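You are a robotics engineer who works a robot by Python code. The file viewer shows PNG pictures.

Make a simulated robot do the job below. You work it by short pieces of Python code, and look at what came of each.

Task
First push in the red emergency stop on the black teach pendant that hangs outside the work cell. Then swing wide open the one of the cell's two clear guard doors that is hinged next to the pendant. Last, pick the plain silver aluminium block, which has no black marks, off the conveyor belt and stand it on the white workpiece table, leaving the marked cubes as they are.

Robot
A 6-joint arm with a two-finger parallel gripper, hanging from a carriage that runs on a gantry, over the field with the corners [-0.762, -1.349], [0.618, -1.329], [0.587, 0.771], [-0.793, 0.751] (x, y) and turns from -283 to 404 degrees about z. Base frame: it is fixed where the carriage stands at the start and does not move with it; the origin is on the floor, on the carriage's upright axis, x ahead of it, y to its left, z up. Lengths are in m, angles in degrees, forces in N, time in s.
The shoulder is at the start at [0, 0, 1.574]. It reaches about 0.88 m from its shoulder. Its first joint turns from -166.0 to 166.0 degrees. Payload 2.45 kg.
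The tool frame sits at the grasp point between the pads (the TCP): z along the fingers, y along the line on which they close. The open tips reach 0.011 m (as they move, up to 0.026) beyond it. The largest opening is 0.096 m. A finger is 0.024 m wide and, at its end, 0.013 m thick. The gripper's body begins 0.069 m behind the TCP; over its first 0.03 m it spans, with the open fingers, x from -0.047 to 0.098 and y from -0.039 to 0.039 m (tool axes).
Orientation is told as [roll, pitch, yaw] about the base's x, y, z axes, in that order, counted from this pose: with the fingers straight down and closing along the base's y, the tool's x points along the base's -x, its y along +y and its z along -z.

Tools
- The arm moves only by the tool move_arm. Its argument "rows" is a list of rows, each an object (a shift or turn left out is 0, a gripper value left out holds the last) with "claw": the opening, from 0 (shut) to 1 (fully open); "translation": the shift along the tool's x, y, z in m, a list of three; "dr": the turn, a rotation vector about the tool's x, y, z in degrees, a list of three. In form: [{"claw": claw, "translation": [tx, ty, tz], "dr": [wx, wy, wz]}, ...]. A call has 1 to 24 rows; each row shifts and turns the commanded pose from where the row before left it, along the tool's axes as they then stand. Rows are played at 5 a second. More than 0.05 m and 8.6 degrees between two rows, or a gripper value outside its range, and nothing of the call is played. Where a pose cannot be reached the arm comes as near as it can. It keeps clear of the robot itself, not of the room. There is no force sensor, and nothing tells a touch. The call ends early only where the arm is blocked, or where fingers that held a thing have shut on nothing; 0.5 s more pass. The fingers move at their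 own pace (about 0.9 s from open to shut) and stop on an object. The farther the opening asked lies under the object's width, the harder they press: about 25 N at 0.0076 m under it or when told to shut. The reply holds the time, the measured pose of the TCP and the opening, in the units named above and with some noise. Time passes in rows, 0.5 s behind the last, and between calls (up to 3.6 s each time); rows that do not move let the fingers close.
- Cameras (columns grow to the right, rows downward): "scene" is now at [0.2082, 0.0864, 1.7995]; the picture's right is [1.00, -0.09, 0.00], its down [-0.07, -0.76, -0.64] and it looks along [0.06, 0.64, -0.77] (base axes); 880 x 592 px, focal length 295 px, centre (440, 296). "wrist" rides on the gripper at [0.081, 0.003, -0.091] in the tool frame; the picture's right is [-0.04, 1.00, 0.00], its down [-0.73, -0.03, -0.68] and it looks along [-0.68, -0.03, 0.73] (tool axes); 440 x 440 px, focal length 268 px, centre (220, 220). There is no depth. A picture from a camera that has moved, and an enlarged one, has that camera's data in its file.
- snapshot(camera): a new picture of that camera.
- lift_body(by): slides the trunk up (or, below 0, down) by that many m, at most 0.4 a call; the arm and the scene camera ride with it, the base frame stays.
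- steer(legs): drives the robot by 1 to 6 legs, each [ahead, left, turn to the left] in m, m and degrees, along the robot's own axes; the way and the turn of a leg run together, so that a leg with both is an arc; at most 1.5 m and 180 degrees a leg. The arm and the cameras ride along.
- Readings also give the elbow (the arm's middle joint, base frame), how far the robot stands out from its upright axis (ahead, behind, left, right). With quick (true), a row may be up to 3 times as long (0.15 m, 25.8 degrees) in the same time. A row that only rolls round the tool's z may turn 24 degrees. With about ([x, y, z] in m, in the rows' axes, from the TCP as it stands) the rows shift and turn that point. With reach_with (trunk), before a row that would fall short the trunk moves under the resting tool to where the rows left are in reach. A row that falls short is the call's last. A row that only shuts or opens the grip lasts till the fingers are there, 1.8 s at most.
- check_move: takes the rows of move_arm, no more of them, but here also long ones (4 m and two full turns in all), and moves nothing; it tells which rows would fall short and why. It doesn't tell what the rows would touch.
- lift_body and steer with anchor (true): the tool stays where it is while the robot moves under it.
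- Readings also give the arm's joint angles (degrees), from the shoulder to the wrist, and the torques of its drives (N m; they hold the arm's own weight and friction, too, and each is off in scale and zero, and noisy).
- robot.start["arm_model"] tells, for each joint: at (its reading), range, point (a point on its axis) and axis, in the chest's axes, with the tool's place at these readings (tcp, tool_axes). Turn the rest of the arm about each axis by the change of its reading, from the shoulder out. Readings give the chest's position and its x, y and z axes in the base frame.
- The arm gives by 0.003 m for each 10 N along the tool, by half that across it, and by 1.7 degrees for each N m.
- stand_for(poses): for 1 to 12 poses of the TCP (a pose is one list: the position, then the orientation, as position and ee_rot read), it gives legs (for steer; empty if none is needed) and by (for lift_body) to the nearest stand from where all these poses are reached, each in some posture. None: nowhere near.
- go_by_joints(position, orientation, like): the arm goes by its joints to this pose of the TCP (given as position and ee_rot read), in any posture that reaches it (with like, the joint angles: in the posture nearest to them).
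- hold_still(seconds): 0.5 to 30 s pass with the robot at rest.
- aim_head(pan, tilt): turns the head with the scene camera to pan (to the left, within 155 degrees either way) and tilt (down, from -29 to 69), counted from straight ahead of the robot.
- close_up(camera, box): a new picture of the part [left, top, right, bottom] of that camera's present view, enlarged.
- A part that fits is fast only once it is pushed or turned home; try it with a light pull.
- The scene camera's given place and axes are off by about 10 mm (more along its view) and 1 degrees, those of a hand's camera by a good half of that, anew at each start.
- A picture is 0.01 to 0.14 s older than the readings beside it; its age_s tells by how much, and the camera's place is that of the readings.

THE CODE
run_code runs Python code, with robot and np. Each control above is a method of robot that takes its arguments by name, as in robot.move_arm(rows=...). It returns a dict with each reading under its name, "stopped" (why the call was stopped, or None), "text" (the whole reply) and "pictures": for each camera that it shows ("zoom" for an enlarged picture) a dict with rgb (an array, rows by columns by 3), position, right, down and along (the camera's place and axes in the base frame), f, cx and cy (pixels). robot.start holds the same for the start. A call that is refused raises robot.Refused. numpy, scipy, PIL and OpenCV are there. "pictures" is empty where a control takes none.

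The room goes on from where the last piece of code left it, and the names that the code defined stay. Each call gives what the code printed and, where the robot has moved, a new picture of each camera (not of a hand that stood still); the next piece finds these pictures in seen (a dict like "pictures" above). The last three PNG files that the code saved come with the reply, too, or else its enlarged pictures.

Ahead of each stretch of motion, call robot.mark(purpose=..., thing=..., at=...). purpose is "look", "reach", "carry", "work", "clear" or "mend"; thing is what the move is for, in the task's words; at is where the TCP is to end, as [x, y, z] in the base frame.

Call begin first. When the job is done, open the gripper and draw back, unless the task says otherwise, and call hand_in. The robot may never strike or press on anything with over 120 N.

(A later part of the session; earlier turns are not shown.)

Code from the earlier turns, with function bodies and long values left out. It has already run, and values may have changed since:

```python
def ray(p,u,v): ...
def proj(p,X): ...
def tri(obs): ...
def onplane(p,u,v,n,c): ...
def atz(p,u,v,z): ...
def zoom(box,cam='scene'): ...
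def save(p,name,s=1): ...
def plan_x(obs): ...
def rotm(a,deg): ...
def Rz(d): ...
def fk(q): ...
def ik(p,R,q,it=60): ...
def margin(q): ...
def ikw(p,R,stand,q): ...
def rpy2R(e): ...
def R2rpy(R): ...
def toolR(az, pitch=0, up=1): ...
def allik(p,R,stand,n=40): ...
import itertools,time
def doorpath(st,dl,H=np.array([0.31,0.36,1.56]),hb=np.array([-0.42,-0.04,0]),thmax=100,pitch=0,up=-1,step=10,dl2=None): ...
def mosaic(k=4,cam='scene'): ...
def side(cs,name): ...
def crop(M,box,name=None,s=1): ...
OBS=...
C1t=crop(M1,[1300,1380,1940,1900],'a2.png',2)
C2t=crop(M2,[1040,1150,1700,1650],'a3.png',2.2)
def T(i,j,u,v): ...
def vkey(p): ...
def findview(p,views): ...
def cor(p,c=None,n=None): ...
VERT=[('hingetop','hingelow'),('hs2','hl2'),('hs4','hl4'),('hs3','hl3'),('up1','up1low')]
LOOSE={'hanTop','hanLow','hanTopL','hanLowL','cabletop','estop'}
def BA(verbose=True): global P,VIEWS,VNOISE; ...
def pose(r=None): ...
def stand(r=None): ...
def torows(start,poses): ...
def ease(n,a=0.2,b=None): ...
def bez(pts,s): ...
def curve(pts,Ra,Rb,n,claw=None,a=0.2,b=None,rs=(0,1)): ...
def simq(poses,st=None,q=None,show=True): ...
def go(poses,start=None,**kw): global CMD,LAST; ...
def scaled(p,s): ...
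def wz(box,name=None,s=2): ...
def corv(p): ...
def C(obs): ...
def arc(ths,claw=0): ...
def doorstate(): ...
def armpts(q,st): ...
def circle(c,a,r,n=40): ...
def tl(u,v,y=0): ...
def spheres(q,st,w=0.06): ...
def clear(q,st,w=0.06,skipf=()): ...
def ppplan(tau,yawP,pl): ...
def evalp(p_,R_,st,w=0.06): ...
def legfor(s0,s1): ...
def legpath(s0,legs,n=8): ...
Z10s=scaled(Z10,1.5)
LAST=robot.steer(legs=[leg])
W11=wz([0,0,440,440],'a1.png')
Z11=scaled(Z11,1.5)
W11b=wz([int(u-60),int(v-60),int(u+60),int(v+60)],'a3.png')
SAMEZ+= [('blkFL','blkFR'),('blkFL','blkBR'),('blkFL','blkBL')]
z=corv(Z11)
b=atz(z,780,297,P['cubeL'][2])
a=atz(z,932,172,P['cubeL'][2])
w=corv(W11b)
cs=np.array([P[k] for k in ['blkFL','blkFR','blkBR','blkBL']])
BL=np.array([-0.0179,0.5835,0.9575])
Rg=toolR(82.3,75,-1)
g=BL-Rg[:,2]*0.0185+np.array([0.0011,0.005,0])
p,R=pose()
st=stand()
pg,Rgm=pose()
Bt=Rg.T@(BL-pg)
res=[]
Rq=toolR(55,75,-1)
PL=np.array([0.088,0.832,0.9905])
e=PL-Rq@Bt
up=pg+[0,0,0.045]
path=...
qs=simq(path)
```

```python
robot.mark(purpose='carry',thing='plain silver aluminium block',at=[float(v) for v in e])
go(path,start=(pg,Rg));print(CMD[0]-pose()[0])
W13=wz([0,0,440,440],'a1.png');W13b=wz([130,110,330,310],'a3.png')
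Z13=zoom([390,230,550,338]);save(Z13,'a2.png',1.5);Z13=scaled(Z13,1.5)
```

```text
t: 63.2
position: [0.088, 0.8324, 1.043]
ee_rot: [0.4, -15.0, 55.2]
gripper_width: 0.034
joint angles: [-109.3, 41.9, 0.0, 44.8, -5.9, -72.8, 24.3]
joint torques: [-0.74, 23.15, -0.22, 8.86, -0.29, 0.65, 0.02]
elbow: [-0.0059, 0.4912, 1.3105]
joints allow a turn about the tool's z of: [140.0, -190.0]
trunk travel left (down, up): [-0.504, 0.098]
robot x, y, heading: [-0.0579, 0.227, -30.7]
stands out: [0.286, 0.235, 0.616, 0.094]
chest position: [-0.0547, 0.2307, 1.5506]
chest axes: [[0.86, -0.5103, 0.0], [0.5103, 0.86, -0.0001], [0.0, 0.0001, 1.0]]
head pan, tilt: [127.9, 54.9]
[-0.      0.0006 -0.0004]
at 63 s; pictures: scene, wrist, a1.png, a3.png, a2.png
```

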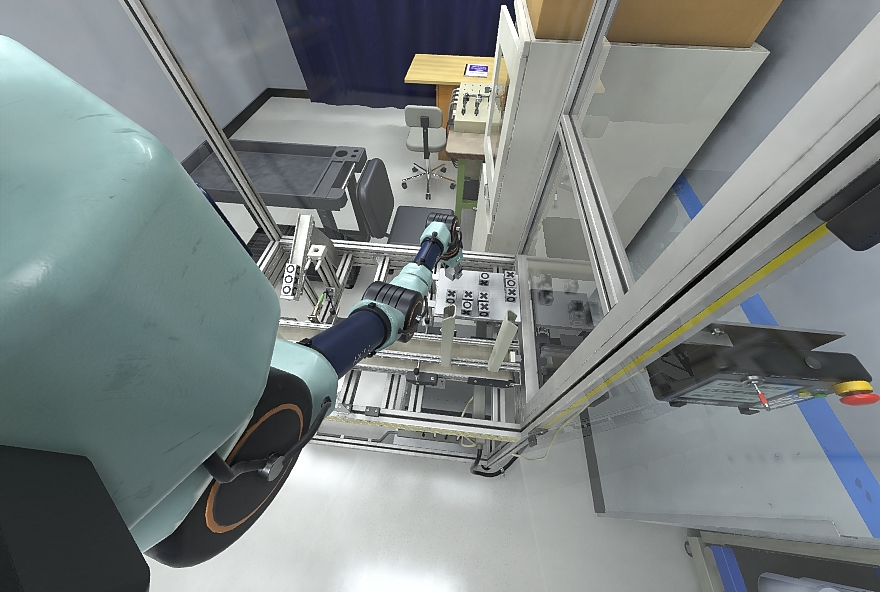

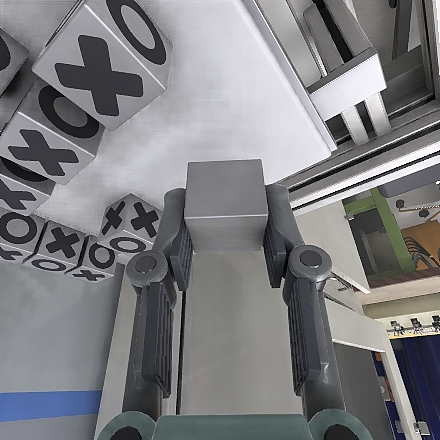

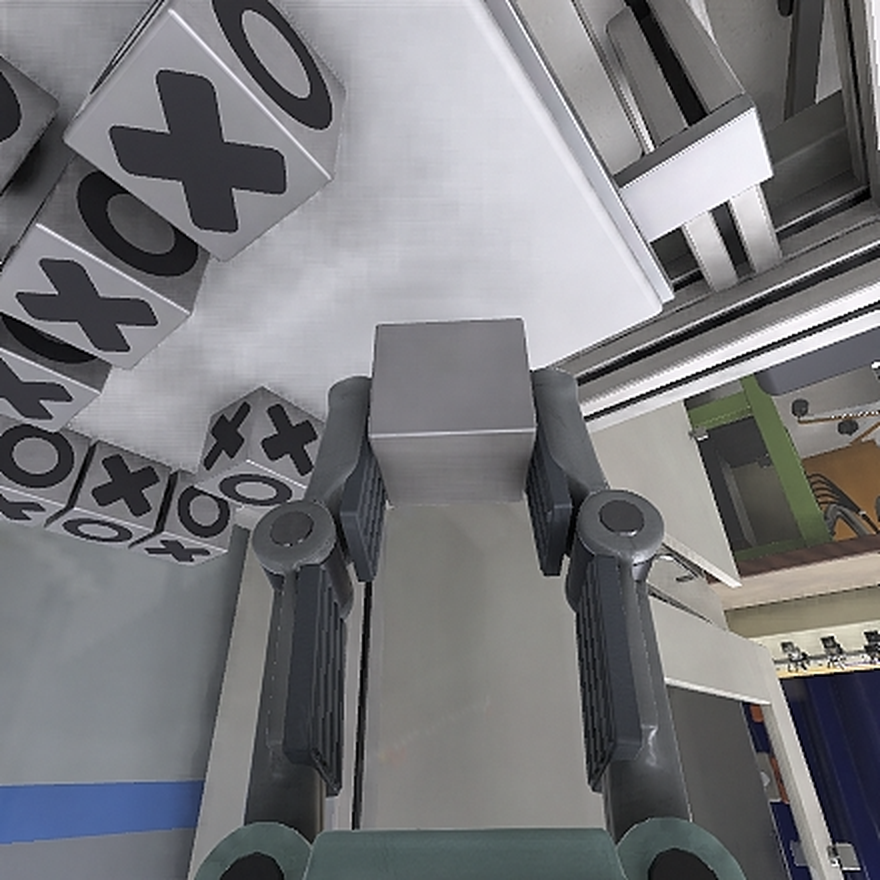

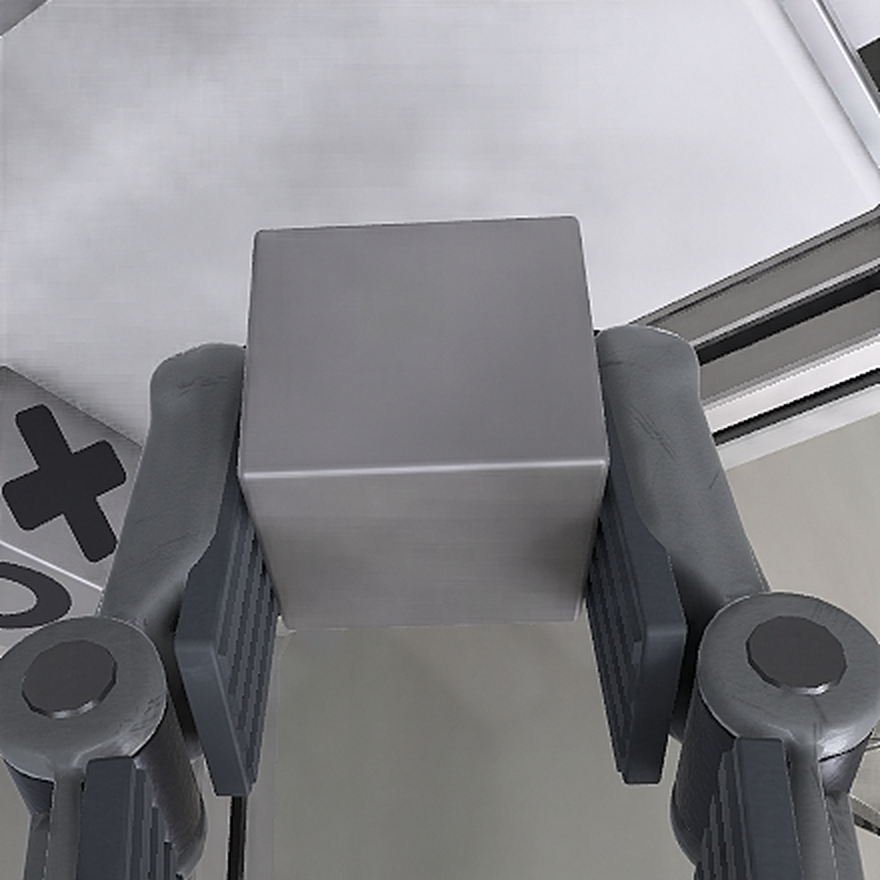

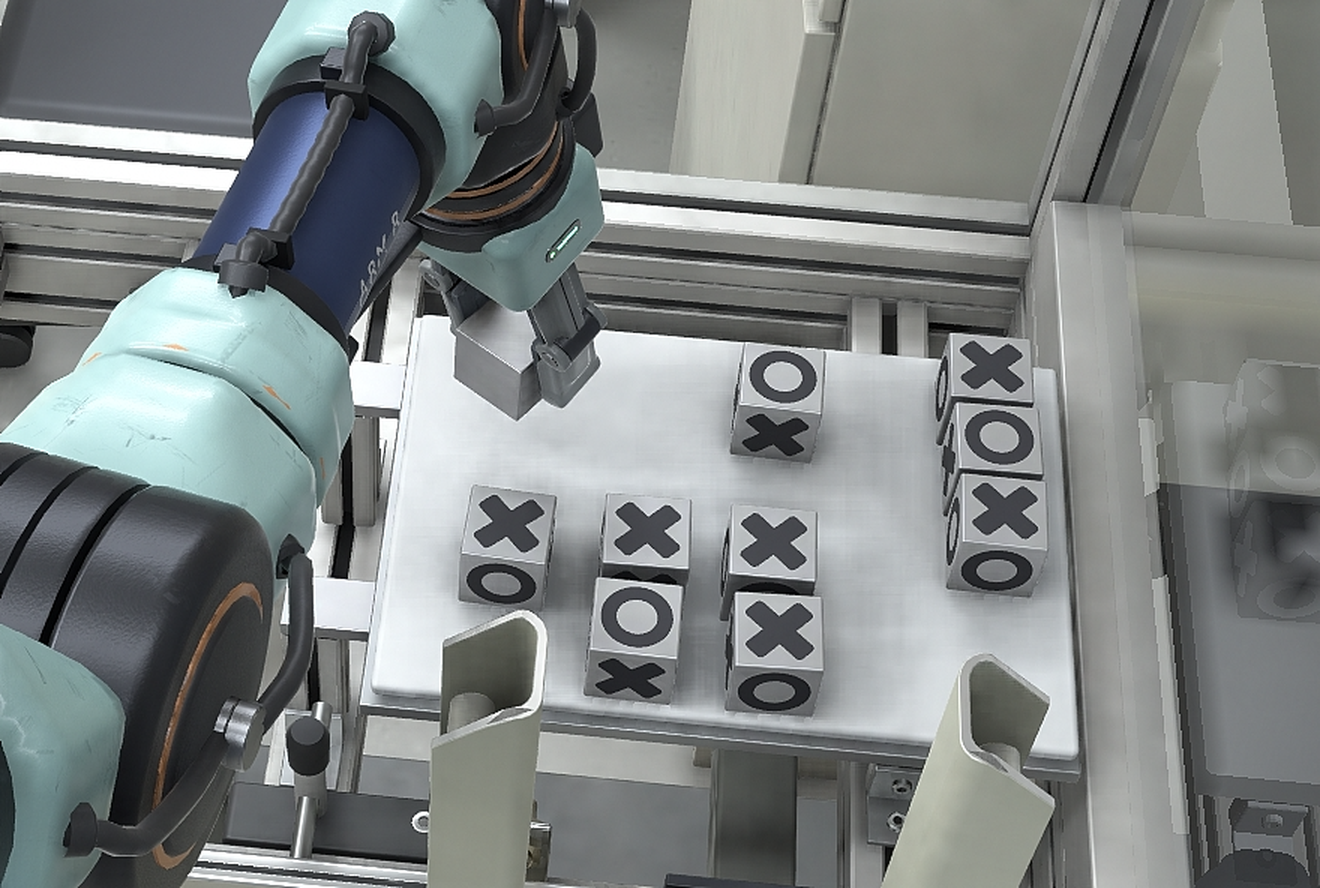

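```python
print('blk bottom R',tri(C([(W13b,256,230),(Z13,517,420)])))
print('blk bottom L',tri(C([(W13b,578,215),(Z13,454,378)])))
print('blk top R',tri(C([(W13b,241,474),(Z13,519,372)])))
print('cubeL top',tri(C([(W13,200,160),(Z13,510,523)])))
print('cubeBO foot FL',tri(C([(W13,262,386),(Z13,731,455)])))
print('cubeL top BL',tri(C([(W13,332,178),(Z13,473,486)])))
w=corv(W13);a=atz(w,332,178,1.0066);print(a)
o,d=ray(w,346,88);t=(a[:2]-o[:2])@d[:2]/(d[:2]@d[:2]);print('foot',o+t*d)
print('table corner',tri(C([(W13,661,311),(Z13,422,316)])))
```

```text
blk bottom R (array([0.0915, 0.8088, 1.0107]), [array([2.4, 4.3]), array([-0.4,  1.2])])
blk bottom L (array([0.0642, 0.829 , 1.0091]), [array([ 0.1, -0. ]), array([-0.2, -0. ])])
blk top R (array([0.0911, 0.8085, 1.0414]), [array([2.7, 3.1]), array([-0.1,  1. ])])
cubeL top (array([0.0931, 0.763 , 1.0038]), [array([1. , 4.1]), array([-1.2,  1.4])])
cubeBO foot FL (array([0.1805, 0.8349, 0.9693]), [array([-0.2, -0.5]), array([-0.1, -0.5])])
cubeL top BL (array([0.0771, 0.7803, 1.0026]), [array([0.3, 1.6]), array([-0.6,  0.6])])
[0.0747 0.7786 1.0066]
foot [0.0747 0.7786 0.9738]
table corner (array([0.0438, 0.8959, 0.9666]), [array([0.5, 0.2]), array([-0. ,  0.3])])
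at 63 s; pictures: none, as the robot has not moved
```

```python
p0,R0c=CMD
path=[(p0-[0,0,dz],R0c,0) for dz in (0.006,0.017,0.027,0.034,0.038,0.0405)]
robot.mark(purpose='carry',thing='plain silver aluminium block',at=[float(v) for v in path[-1][0]])
go(path,start=CMD);print(CMD[0]-pose()[0])
W14b=wz([130,110,330,310],'a3.png')
Z14=zoom([390,230,550,338]);save(Z14,'a2.png',1.5);Z14=scaled(Z14,1.5)
```

```text
t: 64.7
position: [0.0897, 0.8323, 1.004]
ee_rot: [0.4, -15.0, 55.2]
gripper_width: 0.034
joint angles: [-109.2, 46.4, 0.0, 28.1, -6.4, -60.7, 25.7]
joint torques: [-0.79, 22.92, -0.18, 8.63, -0.33, 0.56, 0.07]
elbow: [0.0022, 0.5079, 1.3334]
joints allow a turn about the tool's z of: [140.0, -190.0]
trunk travel left (down, up): [-0.504, 0.098]
robot x, y, heading: [-0.0579, 0.227, -30.7]
stands out: [0.286, 0.235, 0.617, 0.094]
chest position: [-0.0547, 0.2307, 1.5506]
chest axes: [[0.86, -0.5103, 0.0], [0.5103, 0.86, -0.0001], [0.0, 0.0001, 1.0]]
head pan, tilt: [127.9, 54.9]
[-0.0017  0.0007 -0.0019]
at 65 s; pictures: scene, wrist, a3.png, a2.png
```

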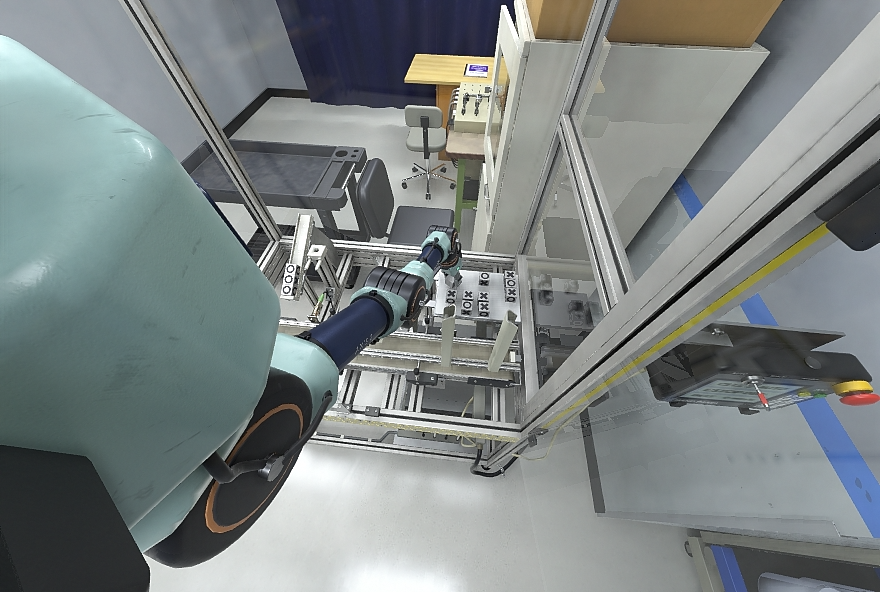

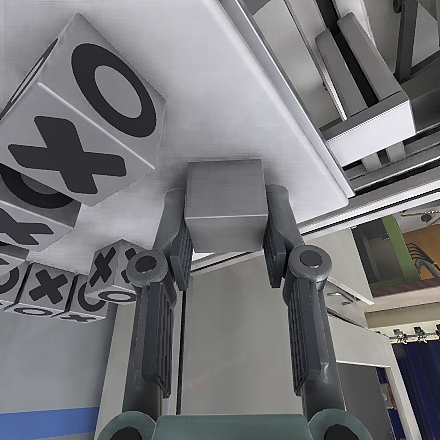

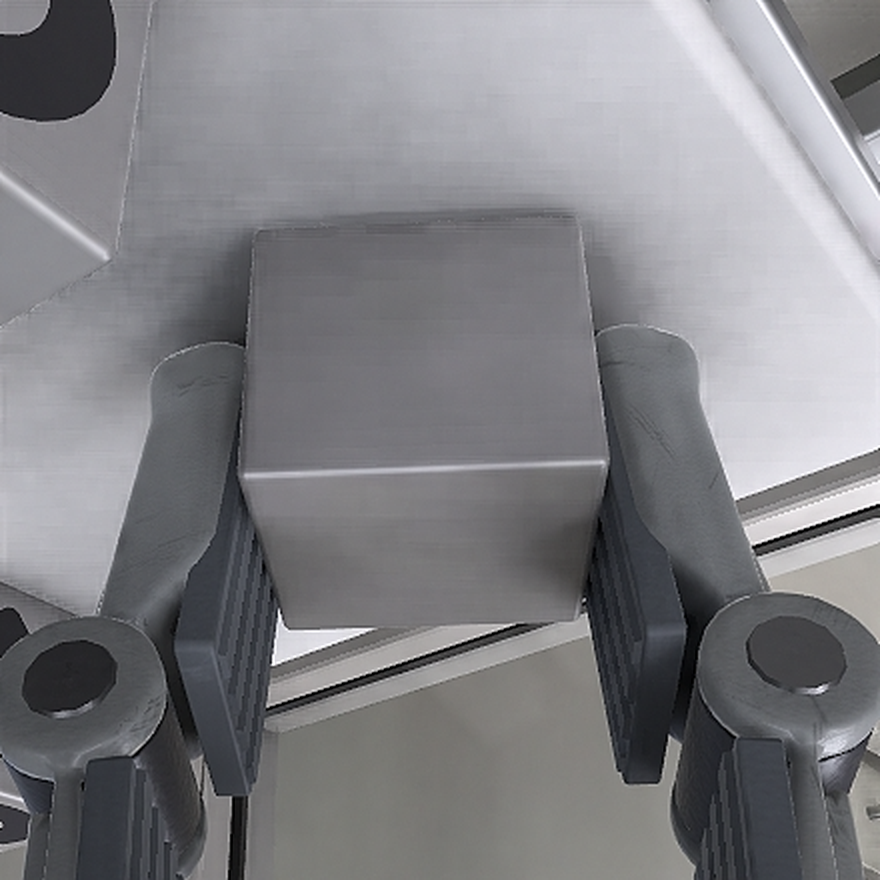

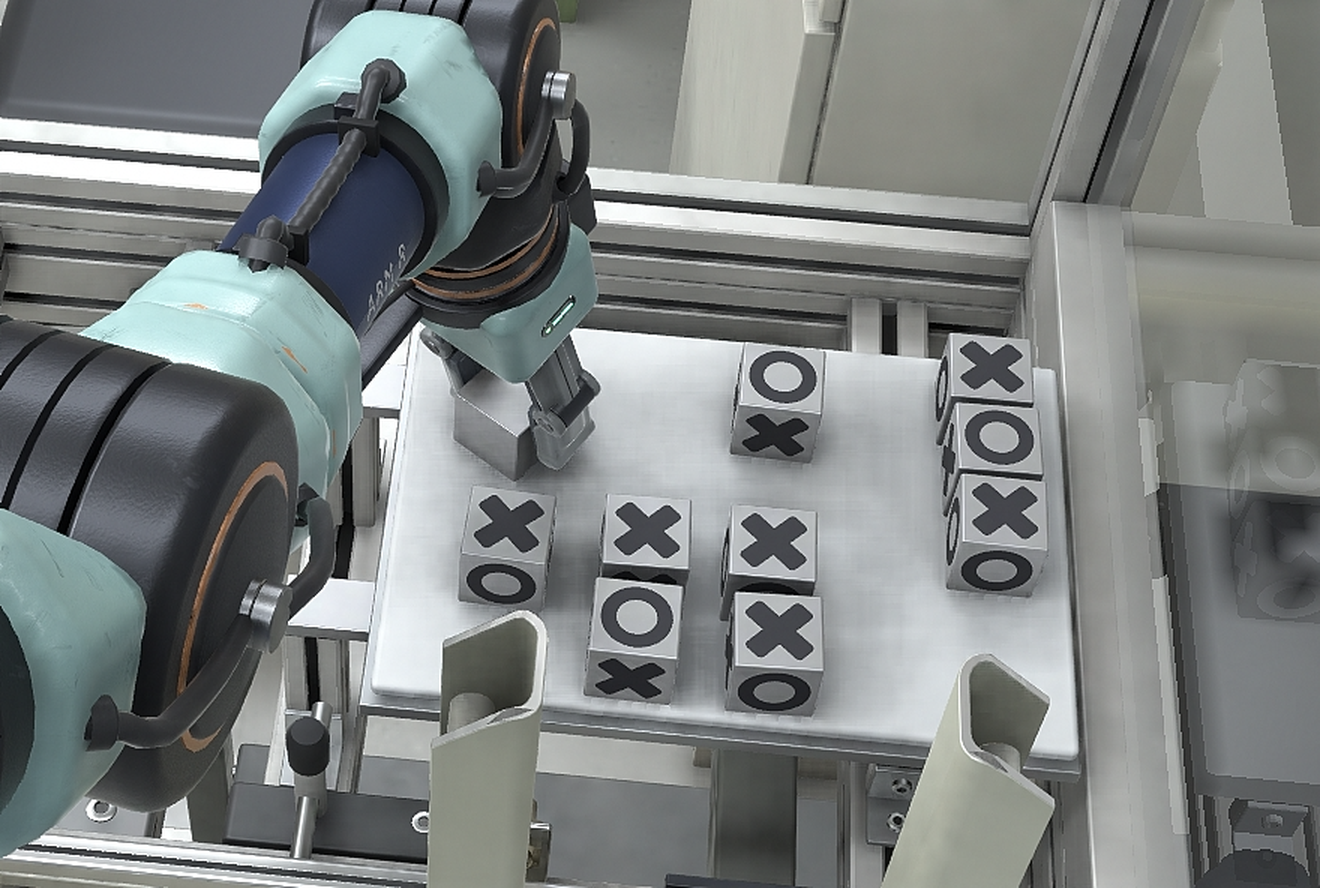

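```python
W14=seen['wrist'];W14['cam']='wrist'
ft=tri(C([(W14,165.5,98),(W13,346,88)]));bb=tri(C([(W14b,256,230),(Z14,515,479)]))
print('cube foot',ft,'block foot',bb,'BO foot',tri(C([(W14,122,239),(Z14,731,455)])))
p0,R0c=CMD
upz=p0+[0,0,0.045];end=np.array([-0.014,0.56,1.10])
path=[(p0,R0c,0.54),(p0+[0,0,0.006],R0c,0.54),(p0+[0,0,0.022],R0c,0.54),(upz,R0c,0.54)]+curve([upz,p0+[0,0,0.12],[0.02,0.79,1.125],[-0.005,0.66,1.115],end],R0c,Rg,12,claw=(0.54,0.7),a=0.01,b=0.3,rs=(0.15,0.9))
qs=simq(path,show=False);mm=min(margin(q) for q in qs);cl=[(round(float(clear(q,stand(),0.096*it[2])[0]),3),clear(q,stand(),0.096*it[2])[1]) for q,it in zip(qs,path)];print(mm,cl)
ck=robot.check_move(rows=torows(CMD,path))['text'];print(ck)
if abs(bb[0][2]-0.971)<0.003 and ck.startswith('every') and min(cl)[0]>0.01:
    robot.mark(purpose='clear',thing='plain silver aluminium block',at=[float(v) for v in end])
    go(path,start=CMD)
    Z15=zoom([390,230,550,338]);save(Z15,'a2.png',1.5)
```

```text
cube foot (array([0.0767, 0.7799, 0.9689]), [array([0.1, 0. ]), array([-0.2, -0.1])]) block foot (array([0.0924, 0.8092, 0.9703]), [array([3.9, 6.9]), array([-0.4,  2. ])]) BO foot (array([0.1804, 0.8344, 0.9701]), [array([-0.3, -0.3]), array([-0.2, -0.7])])
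9.448569912791612 [(0.018, 'cubes'), (0.018, 'cubes'), (0.019, 'cubes'), (0.031, 'cubes'), (0.037, 'up1'), (0.042, 'up1'), (0.048, 'up1'), (0.053, 'up1'), (0.046, 'ldoor'), (0.044, 'ldoor'), (0.041, 'sensor'), (0.032, 'sensor'), (0.025, 'sensor'), (0.021, 'sensor'), (0.019, 'sensor'), (0.019, 'sensor')]
every row is in reach
t: 68.7
position: [-0.0138, 0.5611, 1.1004]
ee_rot: [-0.1, -15.1, 82.2]
gripper_width: 0.0653
joint angles: [-113.7, -6.9, 0.0, 126.9, -0.3, -104.9, 0.6]
joint torques: [-1.23, 8.11, -0.21, 7.96, -0.27, 0.47, 0.1]
elbow: [-0.0555, 0.2237, 1.1956]
joints allow a turn about the tool's z of: [170.0, -170.0]
trunk travel left (down, up): [-0.504, 0.098]
robot x, y, heading: [-0.0579, 0.227, -30.7]
stands out: [0.286, 0.182, 0.338, 0.094]
chest position: [-0.0547, 0.2308, 1.5506]
chest axes: [[0.86, -0.5103, 0.0], [0.5103, 0.86, 0.0], [0.0, 0.0, 1.0]]
head pan, tilt: [127.9, 54.9]
at 69 s; pictures: scene, wrist, a2.png
```

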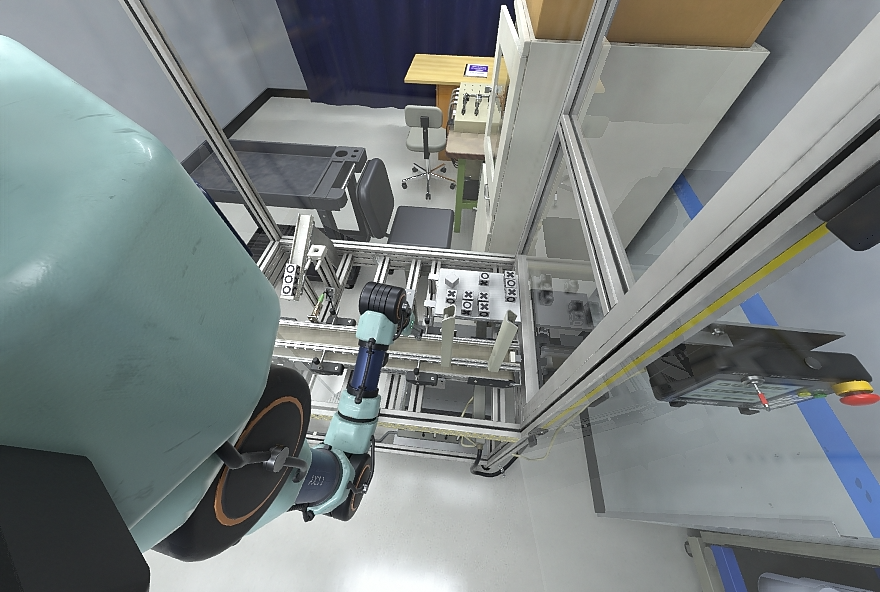

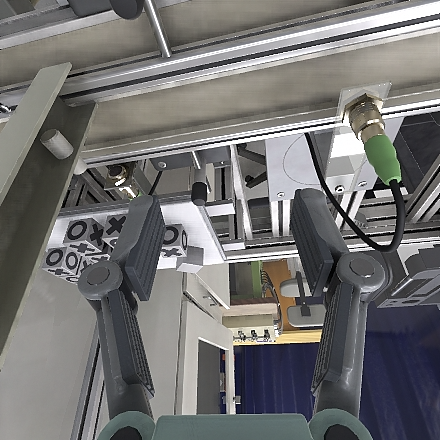

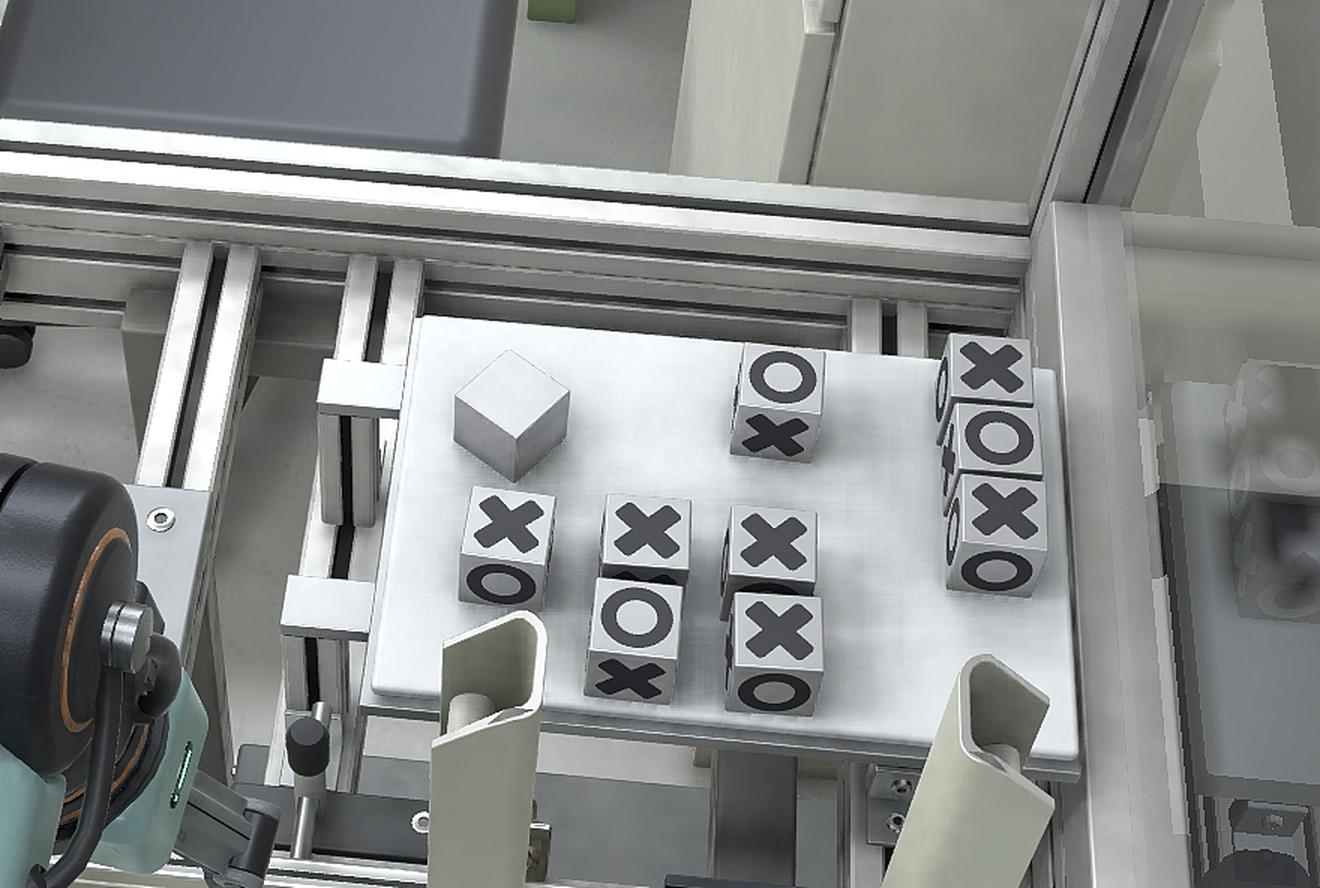

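```python
st=stand();s0=[st[0],st[1],st[3]];leg=legfor(s0,[st[0],st[1]-0.38,st[3]])
robot.mark(purpose='clear',thing='work cell',at=[-0.014,0.181,1.10])
LAST=robot.steer(legs=[leg]);print(LAST['text'])
S16=robot.snapshot(camera='scene')['pictures']['scene'];sc=cor(S16)
u,v=proj(sc,[0.52,0.38,1.39]);save(zoom([int(u-90),int(v-60),int(u+90),int(v+60)]),'a1.png')
u,v=proj(sc,[-0.05,0.72,1.0]);save(zoom([int(u-120),int(v-80),int(u+120),int(v+80)]),'a2.png')
print('door corner expected at 100 deg',proj(sc,np.array([0.3325,0.381,0])+Rz(100)@[-0.4724,0.0026,0.868]))
```

```text
t: 71.2
position: [-0.0119, 0.1837, 1.0999]
ee_rot: [0.0, -14.9, 82.0]
gripper_width: 0.0653
joint angles: [-113.7, -6.9, 0.0, 126.9, -0.3, -105.0, 0.6]
joint torques: [-1.01, 7.88, -0.19, 7.89, -0.2, 0.46, 0.07]
elbow: [-0.0577, -0.1538, 1.195]
trunk travel left (down, up): [-0.504, 0.098]
robot x, y, heading: [-0.0556, -0.147, -30.8]
stands out: [0.286, 0.182, 0.338, 0.094]
chest position: [-0.0545, -0.1461, 1.551]
chest axes: [[0.8576, -0.5144, 0.0], [0.5144, 0.8576, 0.0], [0.0, 0.0, 1.0]]
head pan, tilt: [127.9, 54.9]
door corner expected at 100 deg [553.5819 481.5821]
at 71 s; pictures: scene, wrist, a1.png, a2.png
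```

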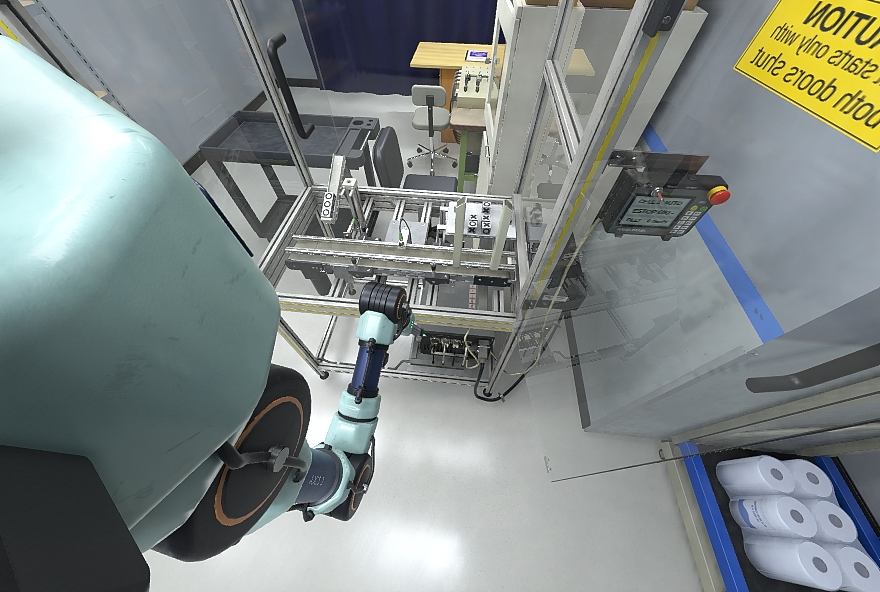

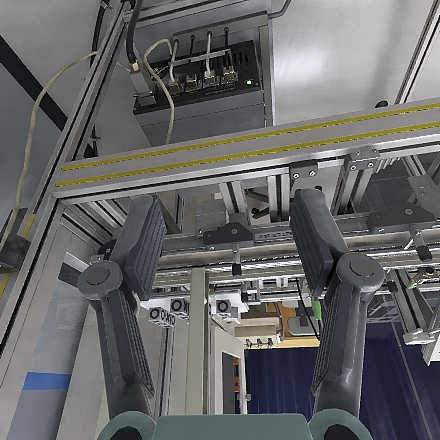

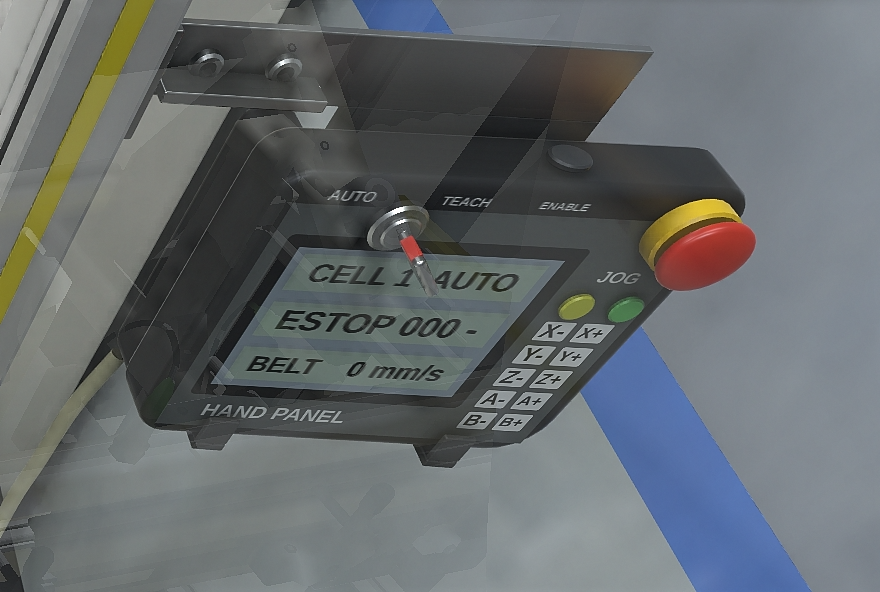

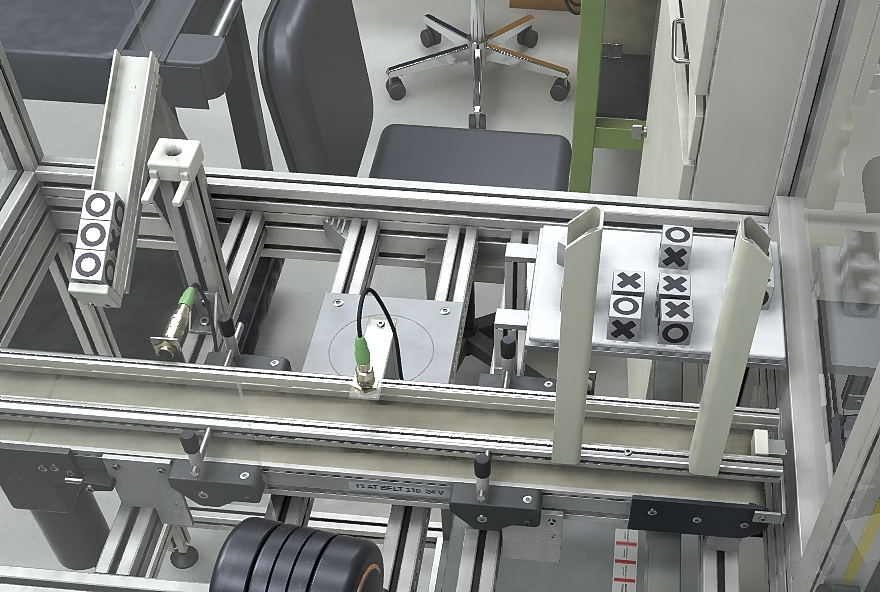

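Request:
hand_in()

```text
Handed in.
```

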